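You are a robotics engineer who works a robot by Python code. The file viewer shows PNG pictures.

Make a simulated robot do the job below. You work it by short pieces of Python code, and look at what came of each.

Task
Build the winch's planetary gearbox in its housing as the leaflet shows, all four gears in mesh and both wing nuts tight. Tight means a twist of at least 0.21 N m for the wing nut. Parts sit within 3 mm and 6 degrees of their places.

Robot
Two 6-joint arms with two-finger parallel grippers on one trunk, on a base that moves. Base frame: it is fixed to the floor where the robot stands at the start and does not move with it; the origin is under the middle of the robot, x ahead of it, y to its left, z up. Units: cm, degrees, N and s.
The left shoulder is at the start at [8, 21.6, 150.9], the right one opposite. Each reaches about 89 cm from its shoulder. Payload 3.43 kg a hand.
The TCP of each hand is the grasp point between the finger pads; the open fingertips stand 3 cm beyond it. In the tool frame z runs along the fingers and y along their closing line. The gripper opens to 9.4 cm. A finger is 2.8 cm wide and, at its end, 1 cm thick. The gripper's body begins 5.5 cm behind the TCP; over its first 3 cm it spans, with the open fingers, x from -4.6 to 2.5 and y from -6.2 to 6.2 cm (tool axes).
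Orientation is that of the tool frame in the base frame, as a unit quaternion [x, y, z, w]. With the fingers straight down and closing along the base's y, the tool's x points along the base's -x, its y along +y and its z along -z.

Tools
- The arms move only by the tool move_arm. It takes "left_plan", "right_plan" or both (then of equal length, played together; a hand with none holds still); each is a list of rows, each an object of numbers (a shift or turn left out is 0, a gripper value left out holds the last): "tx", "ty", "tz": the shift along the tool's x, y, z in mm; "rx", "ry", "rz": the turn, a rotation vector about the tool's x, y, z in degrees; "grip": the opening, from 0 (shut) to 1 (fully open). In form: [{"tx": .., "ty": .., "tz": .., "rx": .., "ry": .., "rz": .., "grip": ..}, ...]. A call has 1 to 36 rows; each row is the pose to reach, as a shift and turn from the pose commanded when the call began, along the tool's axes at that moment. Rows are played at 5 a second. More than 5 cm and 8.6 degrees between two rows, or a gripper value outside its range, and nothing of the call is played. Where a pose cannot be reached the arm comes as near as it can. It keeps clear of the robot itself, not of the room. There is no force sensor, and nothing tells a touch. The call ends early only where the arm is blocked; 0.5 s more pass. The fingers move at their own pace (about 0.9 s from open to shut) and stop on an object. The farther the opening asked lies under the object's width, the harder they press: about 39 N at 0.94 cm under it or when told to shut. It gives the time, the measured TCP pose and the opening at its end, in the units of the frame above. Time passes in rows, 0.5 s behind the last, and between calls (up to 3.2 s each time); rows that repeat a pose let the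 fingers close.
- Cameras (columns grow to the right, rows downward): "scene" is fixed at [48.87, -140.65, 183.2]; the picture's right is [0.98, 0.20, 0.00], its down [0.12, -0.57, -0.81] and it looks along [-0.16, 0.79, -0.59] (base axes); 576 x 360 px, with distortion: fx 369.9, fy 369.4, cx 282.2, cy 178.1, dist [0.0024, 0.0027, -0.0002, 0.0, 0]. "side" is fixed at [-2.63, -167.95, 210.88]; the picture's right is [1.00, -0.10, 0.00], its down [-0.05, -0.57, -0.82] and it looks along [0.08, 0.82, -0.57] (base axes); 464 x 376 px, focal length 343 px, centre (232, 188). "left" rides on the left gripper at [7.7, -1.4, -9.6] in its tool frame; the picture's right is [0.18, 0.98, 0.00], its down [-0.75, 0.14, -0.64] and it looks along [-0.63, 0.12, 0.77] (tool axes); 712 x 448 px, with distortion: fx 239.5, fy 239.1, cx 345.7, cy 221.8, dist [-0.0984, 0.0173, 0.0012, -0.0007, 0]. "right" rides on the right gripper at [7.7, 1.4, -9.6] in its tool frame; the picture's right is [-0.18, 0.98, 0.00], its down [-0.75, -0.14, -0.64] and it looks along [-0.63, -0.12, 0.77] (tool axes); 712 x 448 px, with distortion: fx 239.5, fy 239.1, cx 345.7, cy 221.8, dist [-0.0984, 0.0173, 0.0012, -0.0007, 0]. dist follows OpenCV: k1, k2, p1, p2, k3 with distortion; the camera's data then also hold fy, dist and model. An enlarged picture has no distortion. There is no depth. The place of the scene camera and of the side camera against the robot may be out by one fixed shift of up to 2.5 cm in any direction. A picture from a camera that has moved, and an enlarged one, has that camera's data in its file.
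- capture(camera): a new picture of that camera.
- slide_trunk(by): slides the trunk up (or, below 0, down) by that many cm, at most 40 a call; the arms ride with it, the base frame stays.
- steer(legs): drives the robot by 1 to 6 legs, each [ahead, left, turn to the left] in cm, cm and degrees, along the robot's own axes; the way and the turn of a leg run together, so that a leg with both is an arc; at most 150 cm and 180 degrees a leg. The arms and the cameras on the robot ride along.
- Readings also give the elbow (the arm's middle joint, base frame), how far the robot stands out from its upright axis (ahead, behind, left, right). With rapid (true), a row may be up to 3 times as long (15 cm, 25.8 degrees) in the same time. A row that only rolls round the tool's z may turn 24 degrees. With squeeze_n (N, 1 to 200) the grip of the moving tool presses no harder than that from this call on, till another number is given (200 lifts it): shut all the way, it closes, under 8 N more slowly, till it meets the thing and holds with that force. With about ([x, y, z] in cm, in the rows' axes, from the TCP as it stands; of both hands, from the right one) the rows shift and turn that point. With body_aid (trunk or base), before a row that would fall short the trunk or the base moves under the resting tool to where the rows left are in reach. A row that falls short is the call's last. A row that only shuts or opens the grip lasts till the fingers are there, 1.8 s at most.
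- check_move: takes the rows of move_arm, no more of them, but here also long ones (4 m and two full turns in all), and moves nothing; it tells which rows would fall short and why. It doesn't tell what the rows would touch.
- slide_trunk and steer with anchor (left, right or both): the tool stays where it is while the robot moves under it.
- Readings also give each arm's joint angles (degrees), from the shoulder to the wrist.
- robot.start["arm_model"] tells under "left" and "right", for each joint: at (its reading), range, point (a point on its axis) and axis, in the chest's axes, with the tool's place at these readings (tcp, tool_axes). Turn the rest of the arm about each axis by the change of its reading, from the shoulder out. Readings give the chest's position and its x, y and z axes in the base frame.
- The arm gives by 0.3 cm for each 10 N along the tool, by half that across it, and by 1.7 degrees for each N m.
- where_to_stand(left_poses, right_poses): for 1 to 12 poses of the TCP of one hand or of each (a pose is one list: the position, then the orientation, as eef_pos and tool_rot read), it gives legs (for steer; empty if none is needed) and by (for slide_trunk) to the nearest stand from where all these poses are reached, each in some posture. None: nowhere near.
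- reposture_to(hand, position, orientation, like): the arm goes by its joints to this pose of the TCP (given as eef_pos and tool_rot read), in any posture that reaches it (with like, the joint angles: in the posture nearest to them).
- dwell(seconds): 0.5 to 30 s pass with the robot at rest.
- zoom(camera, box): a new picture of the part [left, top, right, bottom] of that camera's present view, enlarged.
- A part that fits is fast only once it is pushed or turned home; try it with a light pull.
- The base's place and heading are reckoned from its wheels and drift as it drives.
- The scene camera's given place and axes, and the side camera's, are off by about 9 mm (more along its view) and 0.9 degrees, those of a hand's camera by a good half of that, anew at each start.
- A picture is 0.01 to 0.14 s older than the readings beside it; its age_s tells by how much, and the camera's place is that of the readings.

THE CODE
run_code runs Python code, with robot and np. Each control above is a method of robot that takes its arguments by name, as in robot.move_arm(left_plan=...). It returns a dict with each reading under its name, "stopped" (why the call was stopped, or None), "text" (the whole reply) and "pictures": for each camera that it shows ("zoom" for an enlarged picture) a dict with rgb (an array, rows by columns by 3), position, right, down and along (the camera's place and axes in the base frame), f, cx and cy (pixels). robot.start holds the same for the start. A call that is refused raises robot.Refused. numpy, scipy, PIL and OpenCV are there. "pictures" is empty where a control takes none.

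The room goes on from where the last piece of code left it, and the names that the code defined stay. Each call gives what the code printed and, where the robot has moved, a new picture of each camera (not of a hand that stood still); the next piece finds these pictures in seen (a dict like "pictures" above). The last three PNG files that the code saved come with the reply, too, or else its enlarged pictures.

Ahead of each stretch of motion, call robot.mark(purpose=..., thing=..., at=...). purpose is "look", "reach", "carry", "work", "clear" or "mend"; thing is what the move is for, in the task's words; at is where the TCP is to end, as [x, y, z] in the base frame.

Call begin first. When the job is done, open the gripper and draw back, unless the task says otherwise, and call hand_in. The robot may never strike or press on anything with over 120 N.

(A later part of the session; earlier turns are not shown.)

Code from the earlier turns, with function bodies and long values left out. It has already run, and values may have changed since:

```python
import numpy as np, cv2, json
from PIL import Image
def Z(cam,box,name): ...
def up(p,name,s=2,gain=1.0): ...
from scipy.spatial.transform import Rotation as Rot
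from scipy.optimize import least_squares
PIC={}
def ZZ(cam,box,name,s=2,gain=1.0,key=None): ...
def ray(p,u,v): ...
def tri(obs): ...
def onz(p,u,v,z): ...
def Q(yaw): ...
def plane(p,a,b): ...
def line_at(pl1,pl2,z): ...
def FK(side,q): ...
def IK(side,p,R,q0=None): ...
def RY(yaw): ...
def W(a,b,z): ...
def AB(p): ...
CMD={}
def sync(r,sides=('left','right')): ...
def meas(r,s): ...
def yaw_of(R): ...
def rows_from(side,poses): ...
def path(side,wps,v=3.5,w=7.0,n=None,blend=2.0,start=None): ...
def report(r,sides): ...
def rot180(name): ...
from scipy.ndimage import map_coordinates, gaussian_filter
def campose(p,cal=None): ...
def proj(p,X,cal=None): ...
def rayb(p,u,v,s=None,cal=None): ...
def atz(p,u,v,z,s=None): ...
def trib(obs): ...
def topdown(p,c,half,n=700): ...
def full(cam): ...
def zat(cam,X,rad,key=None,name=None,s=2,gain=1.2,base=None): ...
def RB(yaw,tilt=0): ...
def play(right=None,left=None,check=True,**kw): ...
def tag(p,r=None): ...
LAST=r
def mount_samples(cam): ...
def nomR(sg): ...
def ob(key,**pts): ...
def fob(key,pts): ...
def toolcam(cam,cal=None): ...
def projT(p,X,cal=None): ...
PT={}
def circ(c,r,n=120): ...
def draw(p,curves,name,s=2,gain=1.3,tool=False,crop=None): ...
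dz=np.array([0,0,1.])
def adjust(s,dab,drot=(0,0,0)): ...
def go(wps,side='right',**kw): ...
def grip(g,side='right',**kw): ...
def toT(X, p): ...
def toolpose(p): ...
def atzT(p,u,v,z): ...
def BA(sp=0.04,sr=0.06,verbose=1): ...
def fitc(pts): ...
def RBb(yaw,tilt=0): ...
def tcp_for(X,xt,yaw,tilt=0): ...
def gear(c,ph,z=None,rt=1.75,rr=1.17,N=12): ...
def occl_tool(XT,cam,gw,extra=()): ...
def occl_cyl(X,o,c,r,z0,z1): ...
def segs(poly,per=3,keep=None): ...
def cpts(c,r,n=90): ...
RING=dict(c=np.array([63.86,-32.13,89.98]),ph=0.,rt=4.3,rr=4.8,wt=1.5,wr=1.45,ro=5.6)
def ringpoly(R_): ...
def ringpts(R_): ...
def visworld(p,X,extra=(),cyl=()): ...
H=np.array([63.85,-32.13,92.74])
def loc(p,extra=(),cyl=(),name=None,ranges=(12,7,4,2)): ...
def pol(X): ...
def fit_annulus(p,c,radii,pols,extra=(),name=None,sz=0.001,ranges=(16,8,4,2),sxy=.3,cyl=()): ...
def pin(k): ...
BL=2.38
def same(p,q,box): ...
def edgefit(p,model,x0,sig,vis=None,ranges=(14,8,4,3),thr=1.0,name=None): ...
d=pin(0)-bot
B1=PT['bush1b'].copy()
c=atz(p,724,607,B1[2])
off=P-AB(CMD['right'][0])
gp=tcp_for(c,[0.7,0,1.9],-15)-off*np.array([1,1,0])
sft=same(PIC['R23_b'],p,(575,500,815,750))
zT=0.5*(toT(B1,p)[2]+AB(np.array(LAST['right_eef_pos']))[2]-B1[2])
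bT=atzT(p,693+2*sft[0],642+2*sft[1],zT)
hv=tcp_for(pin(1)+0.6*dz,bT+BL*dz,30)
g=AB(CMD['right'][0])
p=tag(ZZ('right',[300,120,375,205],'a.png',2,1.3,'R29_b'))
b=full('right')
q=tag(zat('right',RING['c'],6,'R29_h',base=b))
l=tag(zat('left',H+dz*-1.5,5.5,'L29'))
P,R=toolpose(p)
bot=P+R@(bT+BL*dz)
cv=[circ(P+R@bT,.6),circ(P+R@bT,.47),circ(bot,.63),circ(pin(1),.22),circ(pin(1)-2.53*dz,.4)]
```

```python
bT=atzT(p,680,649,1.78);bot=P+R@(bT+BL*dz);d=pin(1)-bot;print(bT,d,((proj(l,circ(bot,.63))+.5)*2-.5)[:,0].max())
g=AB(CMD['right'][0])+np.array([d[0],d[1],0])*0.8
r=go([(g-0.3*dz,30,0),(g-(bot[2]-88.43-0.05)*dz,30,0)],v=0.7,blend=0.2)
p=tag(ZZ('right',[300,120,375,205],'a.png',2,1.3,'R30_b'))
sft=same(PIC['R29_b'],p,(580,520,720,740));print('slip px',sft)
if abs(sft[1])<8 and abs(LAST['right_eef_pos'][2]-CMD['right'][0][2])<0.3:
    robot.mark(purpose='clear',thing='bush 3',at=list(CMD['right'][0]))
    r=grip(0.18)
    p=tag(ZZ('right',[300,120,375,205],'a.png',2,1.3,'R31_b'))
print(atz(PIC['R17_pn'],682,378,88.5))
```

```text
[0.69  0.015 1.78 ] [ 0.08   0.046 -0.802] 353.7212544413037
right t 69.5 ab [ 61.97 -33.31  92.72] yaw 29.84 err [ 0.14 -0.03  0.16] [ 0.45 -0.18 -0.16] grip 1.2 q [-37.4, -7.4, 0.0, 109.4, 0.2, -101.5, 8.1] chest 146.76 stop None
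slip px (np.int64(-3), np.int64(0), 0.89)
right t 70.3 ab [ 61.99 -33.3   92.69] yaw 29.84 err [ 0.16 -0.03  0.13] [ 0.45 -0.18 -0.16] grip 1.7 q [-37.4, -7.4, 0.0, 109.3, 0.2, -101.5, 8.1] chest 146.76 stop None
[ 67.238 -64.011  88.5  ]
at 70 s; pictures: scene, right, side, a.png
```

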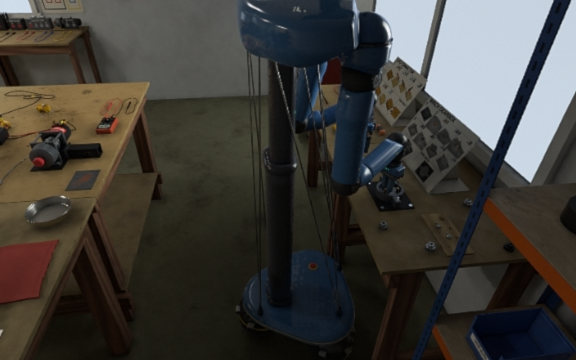

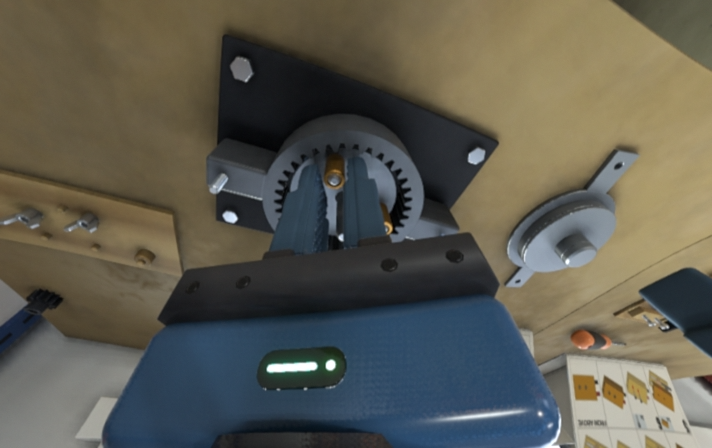

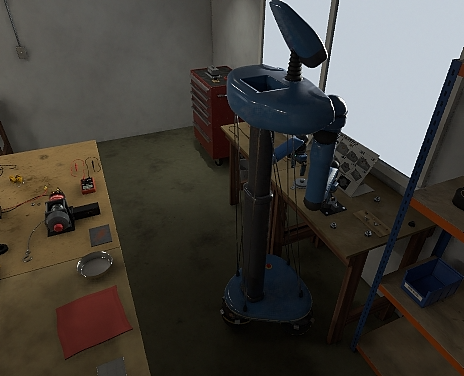

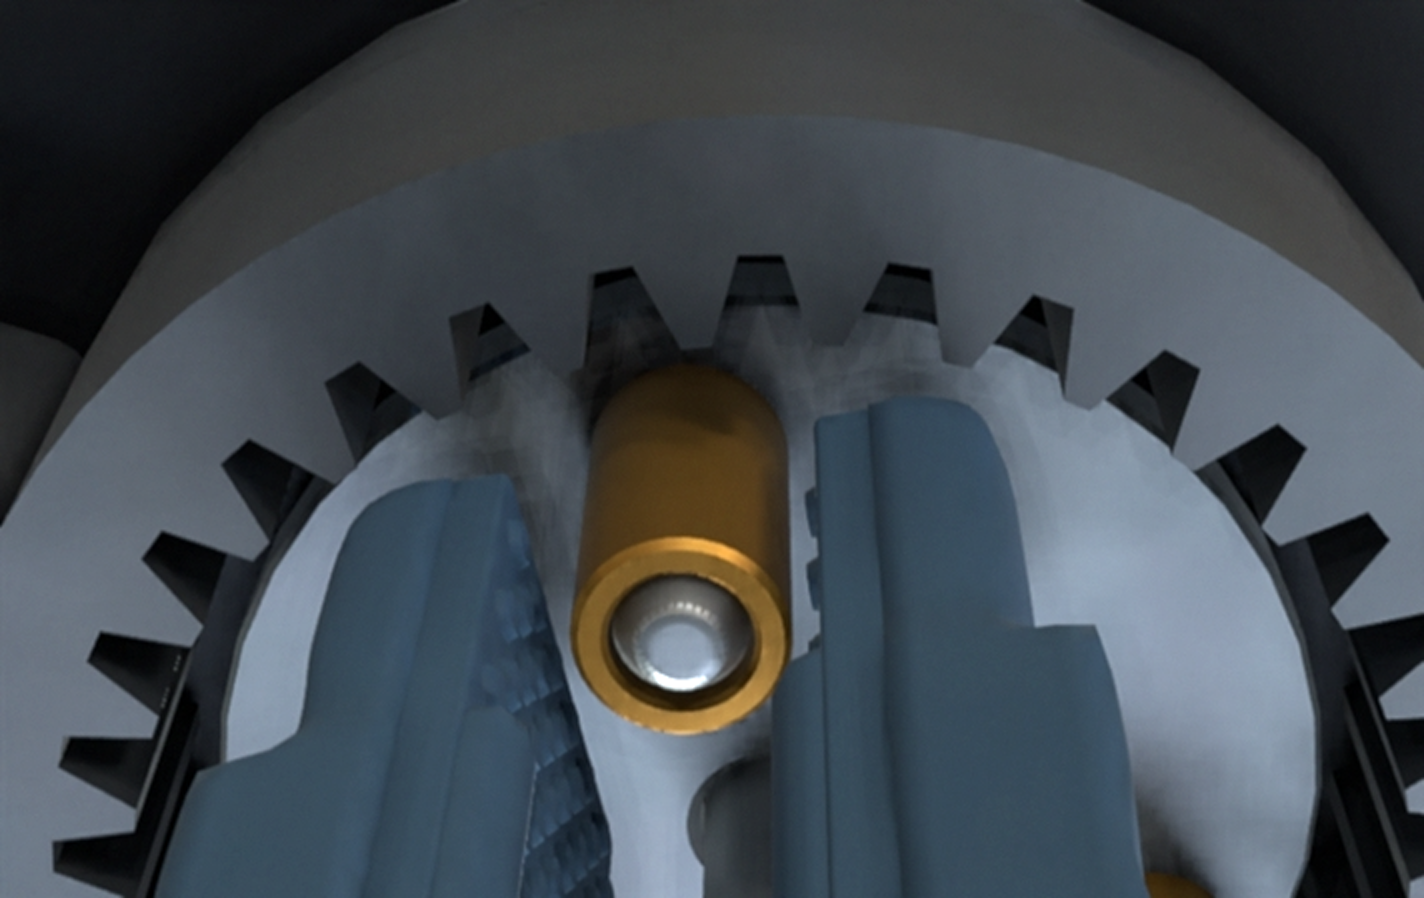

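```python
GP=dict(r=np.array([1.19,1.40,1.50,1.62,1.73]),w=np.array([6.3,6.6,6.0,4.2,2.0]),hub=1.19,ro=0.95,ri=0.73)
def gearpoly(c,ph,G_=GP):
    prof=[(r_,-w_) for r_,w_ in zip(G_['r'],G_['w'])]+[(r_,w_) for r_,w_ in zip(G_['r'][::-1],G_['w'][::-1])]
    pr=np.array(prof);a=np.radians((ph+30*np.arange(12))[:,None]+pr[None,:,1]).ravel();rr=np.tile(pr[:,0],12)
    pts=np.stack([rr*np.cos(a),rr*np.sin(a),0*a],-1);return np.vstack([pts,pts[:1]])+np.array(c)
def gearpts(c,ph,G_=GP,hub=True):
    poly=gearpoly(c,ph,G_);P=(poly[1:]+poly[:-1])/2;T=poly[1:]-poly[:-1];T/=np.linalg.norm(T,axis=1)[:,None]
    if hub:
        for r_ in (G_['ro'],G_['ri']):
            a,b_=cpts(np.array(c)+G_['hub']*dz,r_,40);P=np.vstack([P,a]);T=np.vstack([T,b_])
    return P,T
def gearvis(p,c,P,G_=GP,extra=(),cyl=(),hr=1.03):
    v=visworld(p,P,extra,cyl);o,_=campose(p);low=P[:,2]<c[2]+.5
    return v&~(low&occl_cyl(P,o,c,hr,c[2]+.01,c[2]+G_['hub']+.03))
def fitgear(p,c,ph,sig=(.3,.3,.002,5),G_=GP,name=None,ranges=(14,8,4,2),hub=True,**kw):
    def model(x):
        P,T=gearpts(x[:3],x[3],G_,hub);return proj(p,P),proj(p,P+.005*T),np.zeros(len(P))
    x,info=edgefit(p,model,np.r_[c,ph],sig,vis=lambda x:gearvis(p,x[:3],gearpts(x[:3],x[3],G_,hub)[0],G_,**kw),ranges=ranges,name=name)
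    return x,info
def findgear(p,c,G_=GP,phs=range(0,30,3),**kw):
    nm=kw.pop('name',None);res=[fitgear(p,c,ph,G_=G_,ranges=(10,5,2),**kw) for ph in phs]
    x,info=max(res,key=lambda r_:r_[1]['inl']);x,info=fitgear(p,x[:3],x[3],G_=G_,ranges=(5,3,2),name=nm,**kw);x[3]%=30;print('gear',x,info);return x
out=[]
for key,c in (('R10_p',PT['plF']),('R11_p',PT['plF']),('R17_pn',atz(PIC['R17_pn'],682,378,PT['plF'][2]))):
    p=PIC[key];x=findgear(p,c-1.19*dz)
    def model(y):
        G_=dict(r=y[4:9],w=y[9:14],hub=y[14],ro=y[15],ri=y[16]);P,T=gearpts(y[:3],y[3],G_);return proj(p,P),proj(p,P+.005*T),np.zeros(len(P))
    v=gearvis(p,x[:3],gearpts(x[:3],x[3])[0])
    y,info=edgefit(p,model,np.r_[x,GP['r'],GP['w'],1.19,.95,.73],[.1,.1,.001,2,.03,.001,.001,.001,.03,1,1,1,1,1,.05,.03,.03],vis=lambda y:v,ranges=(6,4,3,2),name='a.png' if key=='R11_p' else ('b.png' if key=='R17_pn' else None));print(y,info);out.append(y)
def asfull(p):
    q={k:p[k] for k in('position','right','down','along','cam')};q.update(f=239.5,fy=239.1,cx=345.7,cy=221.8,dist=np.array([-0.0984,0.0173,0.0012,-0.0007,0]),s=1);return q
print('leaflet corner',trib([(asfull(PIC['R1_w']),649,111),(asfull(PIC['R27_b']),611,73),(asfull(PIC['R5_h']),417,224)]))
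print('foot corner',trib([(asfull(PIC['R1_w']),577,236),(asfull(PIC['R27_b']),578,240),(asfull(PIC['R10_c']),537,183)]))
print('pl0',atz(asfull(PIC['R6_h']),50,83,88.5),atz(asfull(PIC['R7_f']),24,87,88.5))
```

```text
gear [ 93.847 -42.092  87.291  22.977] {'n': 146, 'inl': 126, 'med': 0.42}
[ 93.84  -42.104  87.291  21.92    1.188   1.4     1.5     1.62    1.748   7.203   8.038   7.113   5.181   2.218   1.214   0.958   0.725] {'n': 167, 'inl': 166, 'med': 0.21}
gear [ 93.845 -42.111  87.291  22.84 ] {'n': 142, 'inl': 121, 'med': 0.25}
[ 93.837 -42.125  87.291  21.956   1.178   1.4     1.5     1.62    1.738   7.07    7.841   6.871   4.922   2.119   1.206   0.952   0.73 ] {'n': 167, 'inl': 167, 'med': 0.24}
gear [ 67.255 -64.037  87.291  10.628] {'n': 140, 'inl': 100, 'med': 0.7}
[ 67.267 -64.025  87.291  10.524   1.176   1.4     1.5     1.62    1.739   6.928   7.616   6.664   4.803   2.146   1.211   0.955   0.738] {'n': 156, 'inl': 143, 'med': 0.2}
leaflet corner (array([ 81.047, -33.347,  86.276]), array([0.12 , 0.142, 0.067]))
foot corner (array([100.351, -32.952,  86.106]), array([0.205, 0.182, 0.196]))
pl0 [ 54.216 -51.367  88.5  ] [ 54.286 -51.478  88.5  ]
at 70 s; pictures: a.png, b.png
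```

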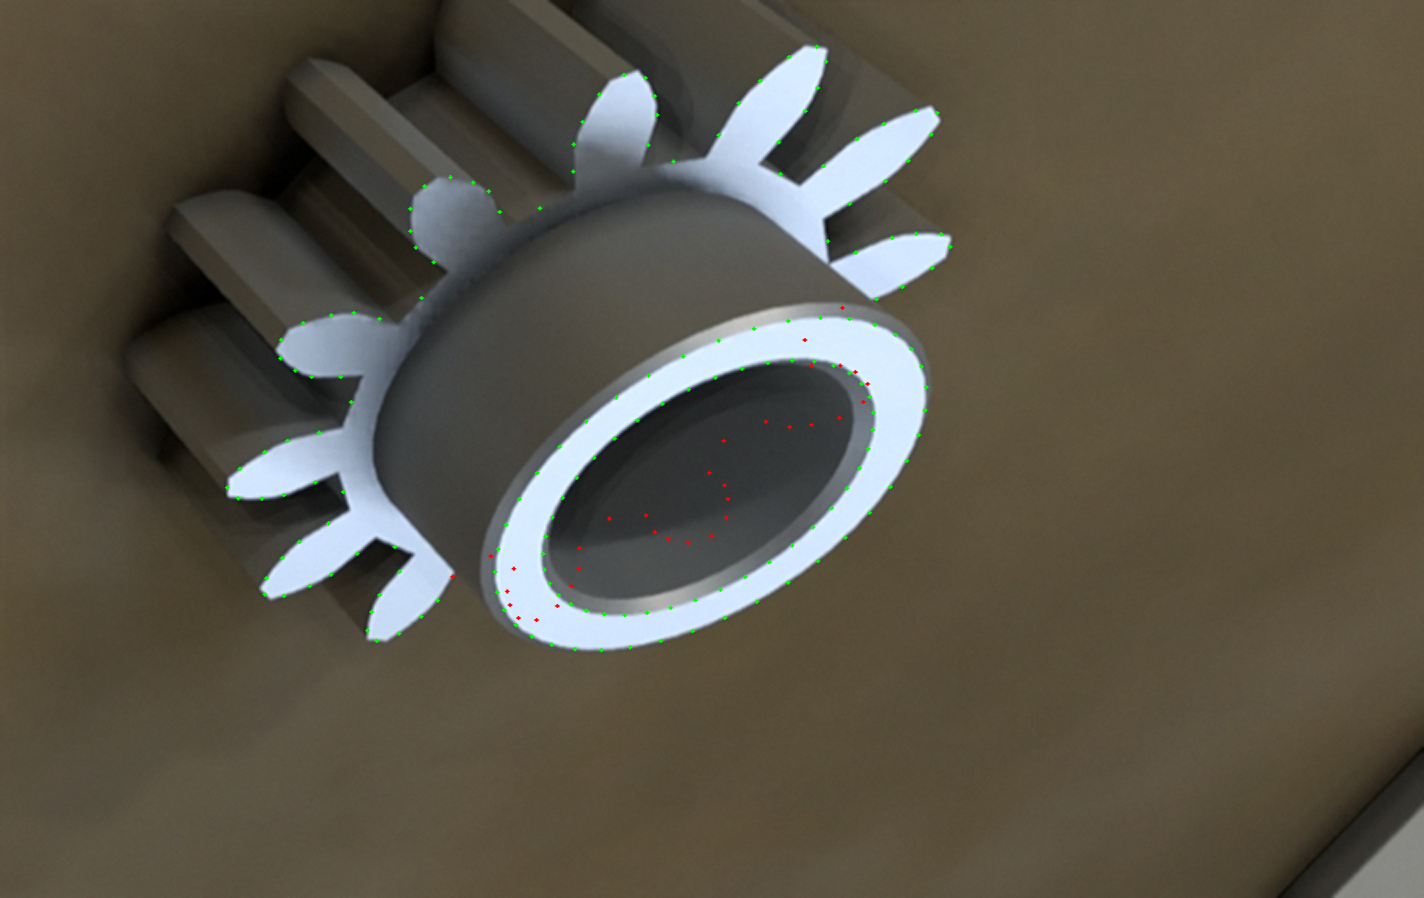

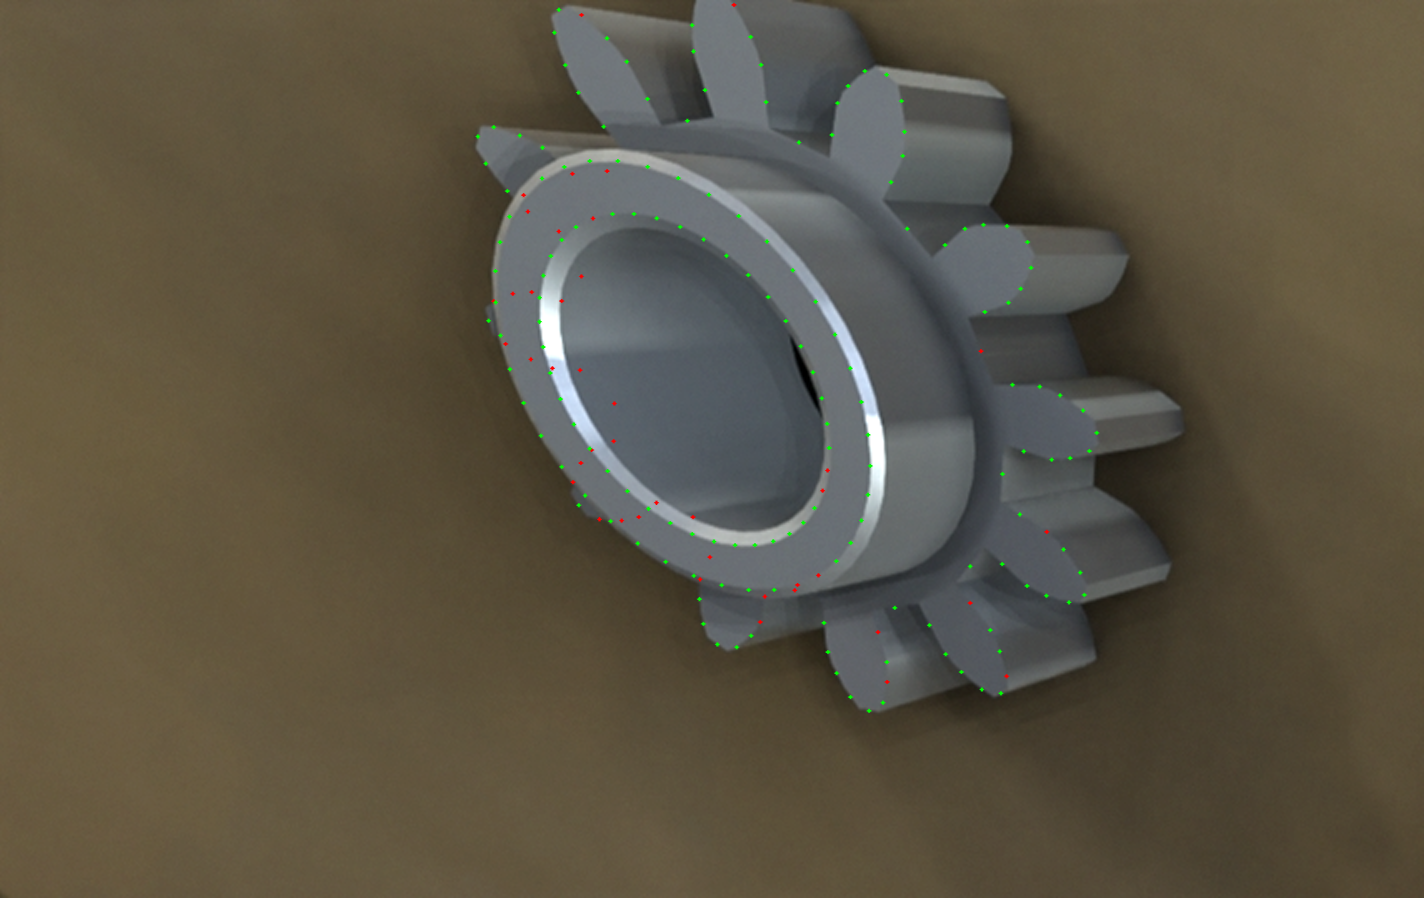

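```python
GP.update(r=np.array([1.18,1.40,1.50,1.62,1.74]),w=np.array([7.05,7.8,6.85,4.93,2.15]),hub=1.205,ro=.955,ri=.73)
ZZ('scene',[215,10,425,220],'a.png',3,2.0,'sc_st')
ZZ('side',[215,70,345,220],'b.png',3,2.0,'sd_st')
print(LAST['right_elbow'],AB(np.array(LAST['right_elbow'])),AB(np.array(LAST['chest position'])),LAST['stands out'])
c0=np.array([54.25,-51.4,88.5])
pl=path('right',[(W(*AB(CMD['right'][0])[:2],97.2),RB(30),0.18),(W(57,-44,97),RB(25),0.32),(W(54.25,-51.4,93.9),RB(20),0.32),(W(54.25,-51.4,90.7),RB(20),0.32)],blend=0.8)
print(robot.check_move(right_plan=rows_from('right',pl))['text'])
```

```text
[51.1, -39.47, 110.32] [ 36.681 -53.138 110.32 ] [ 29.273 -30.892 146.76 ] [37.9, 39.7, 33.8, 37.9]
every row is in reach
at 70 s; pictures: scene, side, a.png, b.png
```

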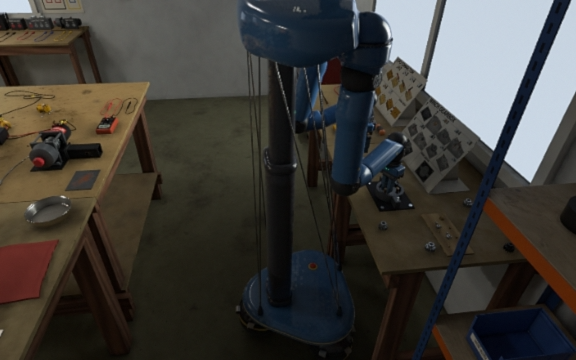

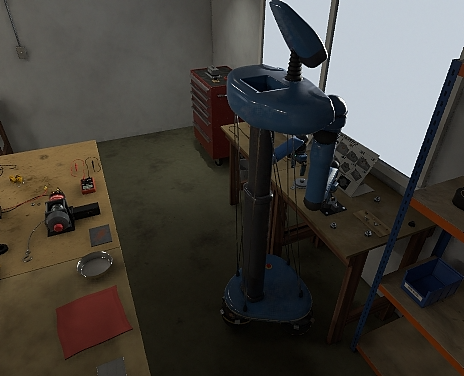

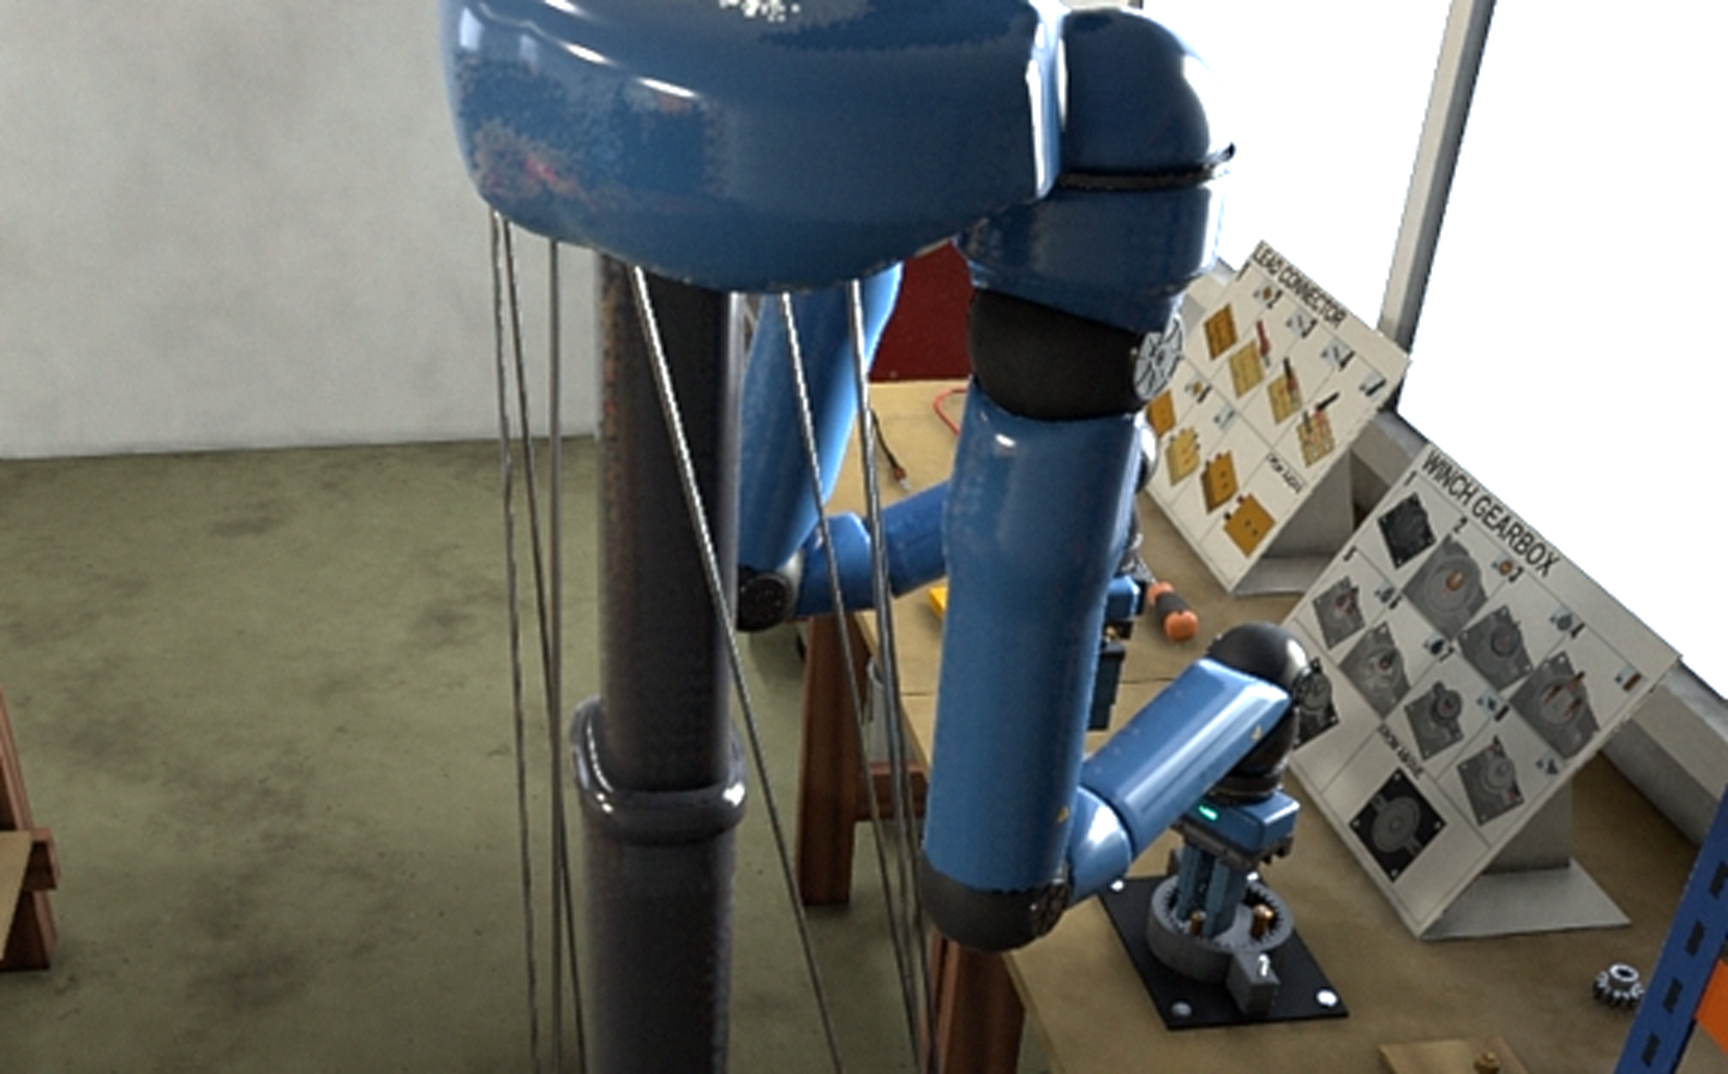

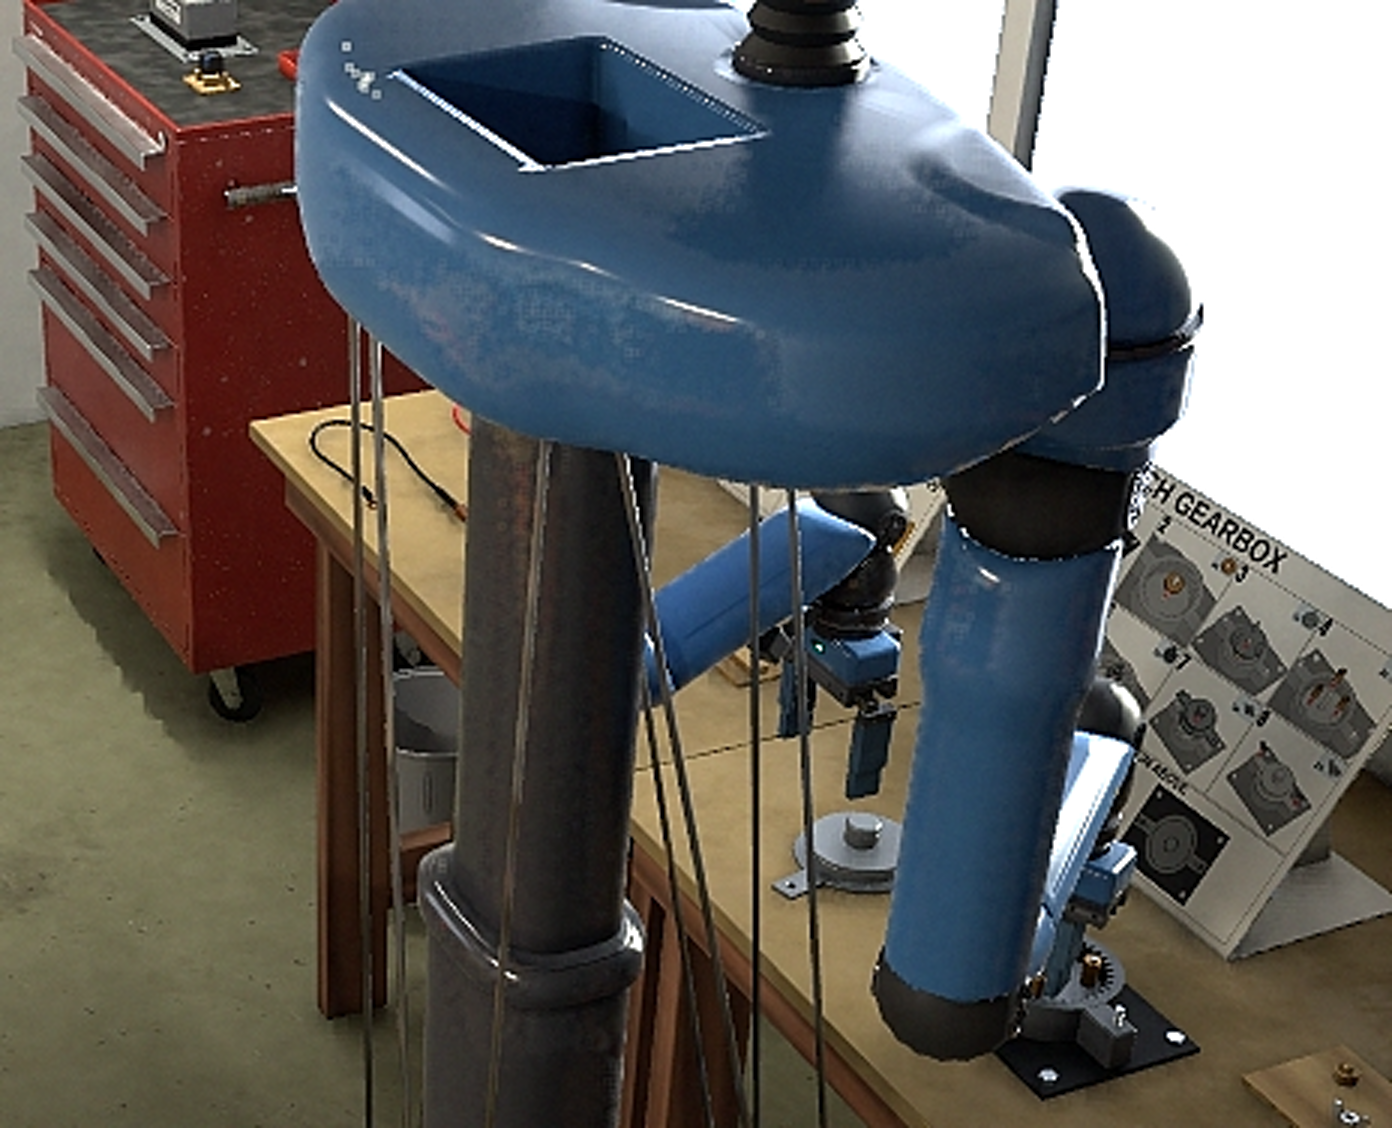

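```python
S_=PIC['sc_st'];D_=PIC['sd_st']
e,res=tri([(S_,992,888),(D_,950,985)]);corr=np.array(LAST['right_elbow'])-e;print('corr',corr,res)
wires={}
for nm,(a,b_) in {'w1':(((636,268),(840,1073)),((620,455),(746,1127))),'w2':(((785,295),(915,1073)),((755,487),(755,1127)))}.items():
    wires[nm]=np.array([AB(line_at(plane(S_,*a),plane(D_,*b_),z)+corr) for z in np.linspace(90,135,46)]);print(nm,wires[nm][[0,20,30,45]])
CH=np.array(LAST['chest position']);RH=Rot.from_euler('z',18.2,degrees=True).as_matrix()
def arm(side,p,R,q0=None):
    q,e=IK(side,RH.T@(W(*p)-CH),RH.T@R,q0);_,_,pts=FK(side,q);return q,e,[AB(CH+RH@x) for x in pts]
for yaw,tilt in ((20,0),(45,-5),(60,-5)):
    q,e,pts=arm('right',(54.25,-51.4,90.7),RB(yaw,tilt));fa=np.array([pts[3]+(pts[5]-pts[3])*t for t in np.linspace(0,1,30)]);ua=np.array([pts[1]+(pts[3]-pts[1])*t for t in np.linspace(0,1,30)])
    print(yaw,tilt,q.round(0),pts[3],{k:(np.linalg.norm(fa[:,None]-w[None],axis=2).min().round(1),np.linalg.norm(ua[:,None]-w[None],axis=2).min().round(1)) for k,w in wires.items()})
```

```text
corr [ 1.611 -0.095  0.05 ] [0.761 0.761]
w1 [[ 28.371 -47.249  90.05 ]
 [ 23.581 -46.479 110.05 ]
 [ 21.186 -46.095 120.05 ]
 [ 17.593 -45.518 135.05 ]]
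w2 [[ 35.197 -34.893  90.05 ]
 [ 30.811 -38.676 110.05 ]
 [ 28.618 -40.567 120.05 ]
 [ 25.329 -43.405 135.05 ]]
20 0 [ -3. -30.   0. 123.   0. -92. -17.] [ 22.428 -53.255 113.59 ] {'w1': (np.float64(6.9), np.float64(6.9)), 'w2': (np.float64(13.3), np.float64(10.8))}
45 -5 [ -7. -28.   0. 121.  -3. -97. -38.] [ 23.847 -54.068 113.016] {'w1': (np.float64(7.8), np.float64(7.8)), 'w2': (np.float64(13.8), np.float64(11.5))}
60 -5 [ -8. -28.   0. 121.  -4. -96. -52.] [ 23.562 -54.362 113.148] {'w1': (np.float64(8.0), np.float64(8.0)), 'w2': (np.float64(13.9), np.float64(11.6))}
at 70 s; pictures: none, as the robot has not moved
```

```python
robot.mark(purpose='reach',thing='planet gear 1',at=list(W(54.25,-51.4,90.7)))
r=go([((*AB(CMD['right'][0])[:2],97.2),30,0.18),((57,-44,96.5),26,0.32),((54.25,-51.4,93.9),22,0.32)],blend=0.8)
b=full('right')
p=tag(zat('right',[54.25,-51.4,87.6],2.6,'R32_g',base=b))
x0=findgear(p,[54.25,-51.4,87.29],name='a.png')
l=tag(zat('left',H+dz*-2.5,5.5,'L32','c.png'));loc(l,ranges=(16,12,7,4,2));
```

```text
right t 72.9 ab [ 54.26 -51.41  93.89] yaw 22.18 err [ 0.01 -0.01 -0.01] [ 0.29 -0.14  0.18] grip 3.01 q [-2.3, -30.6, 0.0, 128.7, 0.3, -98.1, -19.4] chest 146.76 stop None
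gear [ 54.248 -51.392  87.29    8.841] {'n': 80, 'inl': 52, 'med': 0.63}
loc left [-0.03  -0.062  0.238 -0.034 -0.063 -0.018] {'n': 340, 'inl': 314, 'med': 0.27}
at 73 s; pictures: scene, right, side, a.png, c.png
```

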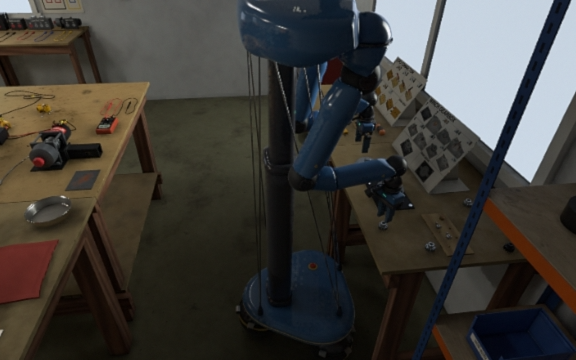

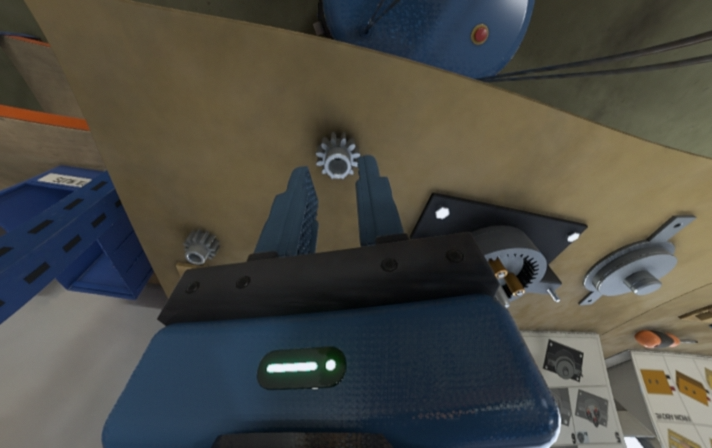

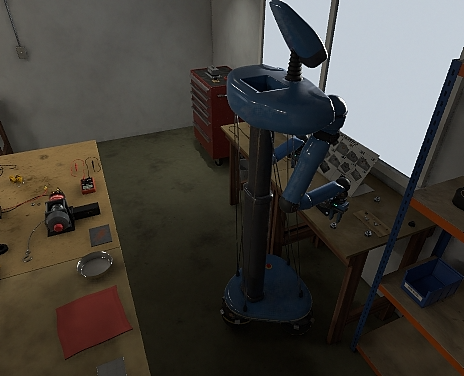

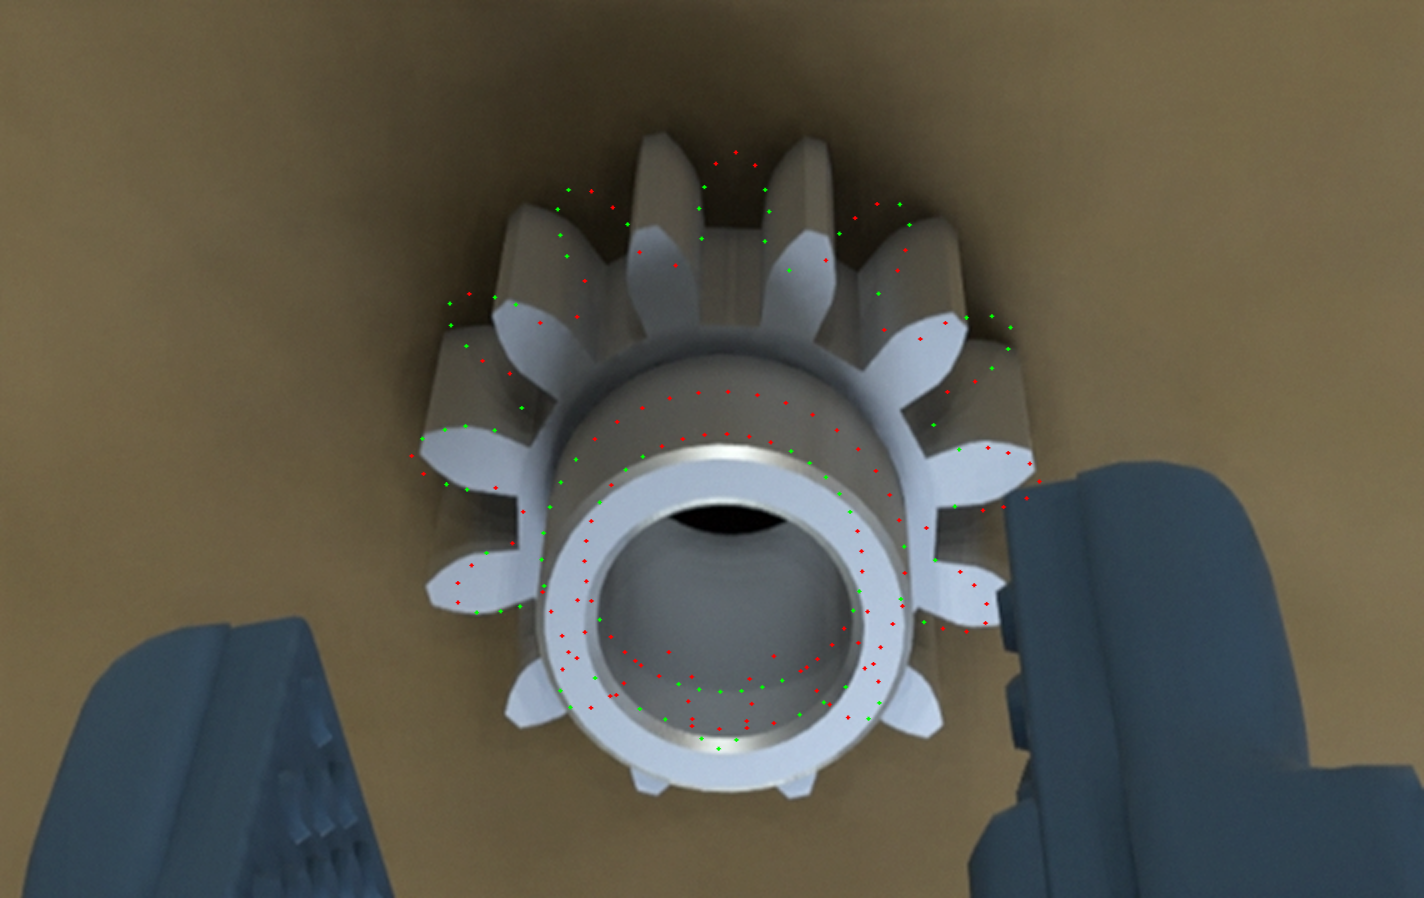

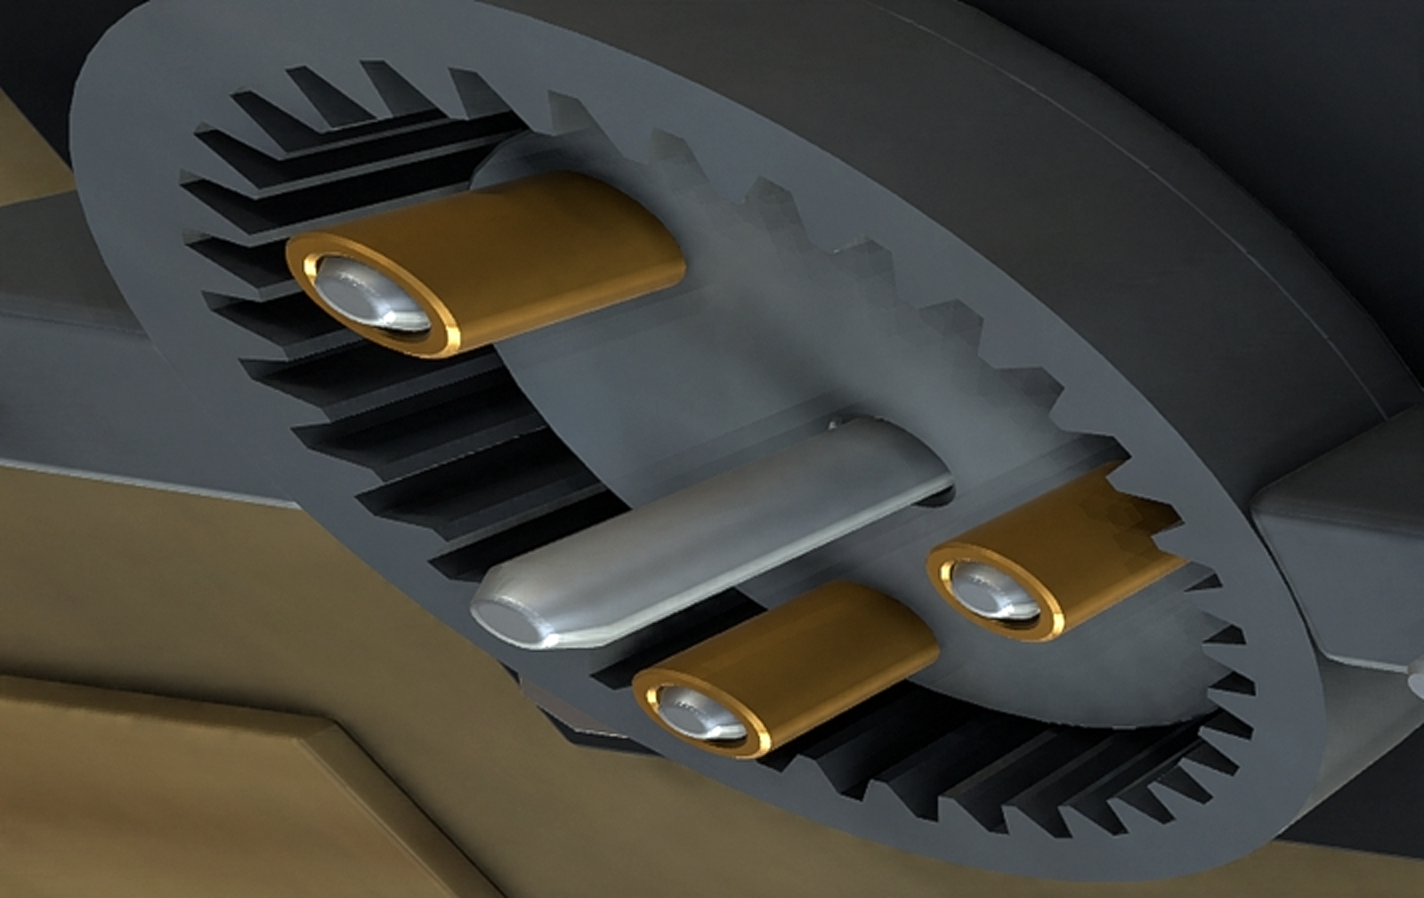

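```python
p=PIC['R32_g'];c=atz(p,725,627,88.5)-1.205*dz
x0=findgear(p,c,name='a.png',sig=(.3,.3,.1,5))
l=PIC['L32']
for u,v in [(344,292),(981,594),(688,717)]: print(pol(atz(l,u,v,90.96)))
for u,v in [(373,295),(995,594),(703,715)]: print(pol(atz(l,u,v,90.81)))
P,R=toolpose(p);print(P-AB(CMD['right'][0]))
```

```text
gear [ 54.542 -51.333  87.417  24.619] {'n': 154, 'inl': 150, 'med': 0.24}
(np.float64(3.031), np.float64(-150.61))
(np.float64(3.027), np.float64(89.52))
(np.float64(2.945), np.float64(-29.86))
(np.float64(2.942), np.float64(-150.9))
(np.float64(3.013), np.float64(87.95))
(np.float64(3.01), np.float64(-29.45))
[ 0.096 -0.007  0.081]
at 73 s; pictures: a.png
```

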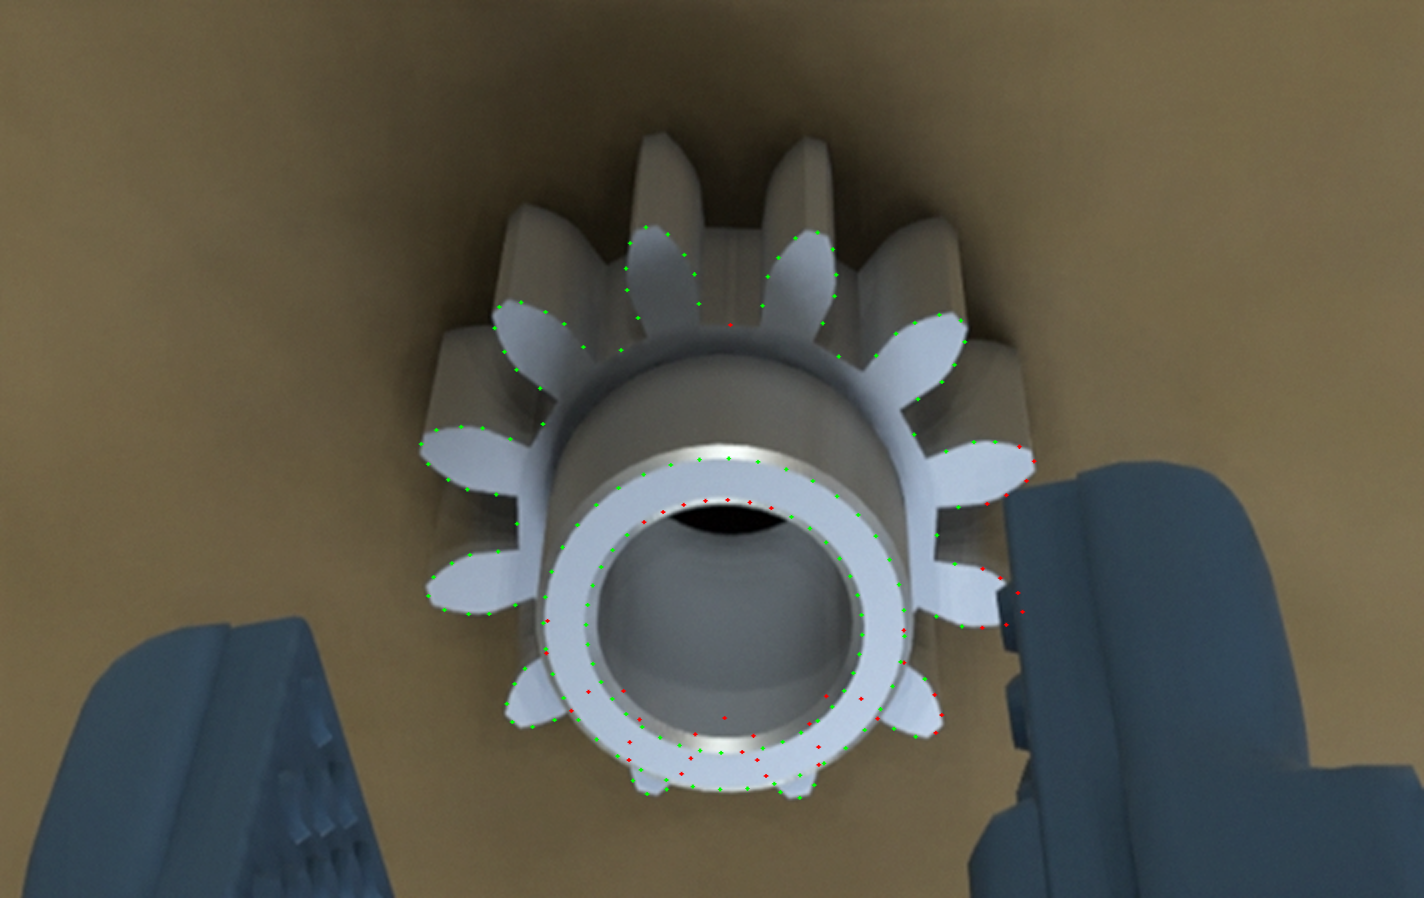

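```python
def gear_in_tool(p,x):
    P,R=toolpose(p);t=R.T@np.array([np.cos(np.radians(x[3])),np.sin(np.radians(x[3])),0]);return toT(x[:3],p),t
def tyaw(R): return np.degrees(np.arctan2(-R[0,1],R[1,1]))
def descend_to(p,X,want,yaw,tilt=0,g=None,v=1.3):
    P,R=toolpose(p);tgt=tcp_for(X,want,yaw,tilt)-(P-AB(CMD['right'][0]))
    return go([(tgt,(yaw,tilt),g)],v=v)
r=descend_to(p,x0[:3],[0,0,3.4],22,g=0.32)
p=tag(ZZ('right',[300,140,380,215],'b.png',2,1.3,'R33_g'))
P,R=toolpose(p);x1=findgear(p,P+R@[0,0,3.4],phs=[x0[3]-2,x0[3],x0[3]+2],sig=(.3,.3,.1,5),name='b.png');gT=toT(x1[:3],p);print('in tool',gT)
assert np.hypot(gT[0],gT[1])<0.3
r=grip(0.0,squeeze_n=25)
p=tag(ZZ('right',[300,140,380,215],'a.png',2,1.3,'R34_g'))
x2=findgear(p,x1[:3],phs=[x1[3]-3,x1[3],x1[3]+3],sig=(.3,.3,.1,5),name='a.png');gT=toT(x2[:3],p);relph=x2[3]-tyaw(toolpose(p)[1]);print('in tool',gT,relph)
```

```text
right t 74.3 ab [ 54.44 -51.44  90.69] yaw 21.82 err [-0.01 -0.11 -0.05] [ 0.32  0.12 -0.18] grip 3.01 q [-2.4, -30.1, 0.0, 122.7, 0.3, -92.5, -18.9] chest 146.76 stop None
gear [ 54.445 -51.319  87.324  24.766] {'n': 131, 'inl': 120, 'med': 0.25}
in tool [-0.036 -0.009  3.345]
right t 75.5 ab [ 54.46 -51.43  90.72] yaw 21.82 err [ 0.01 -0.11 -0.02] [ 0.32  0.12 -0.18] grip 1.91 q [-2.4, -30.1, 0.0, 122.7, 0.3, -92.6, -18.9] chest 146.76 stop None
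gear [ 54.44  -51.336  87.342  24.842] {'n': 61, 'inl': 57, 'med': 0.25}
in tool [-0.009 -0.008  3.348] 3.0680482531348225
at 76 s; pictures: scene, right, side, b.png, a.png
```

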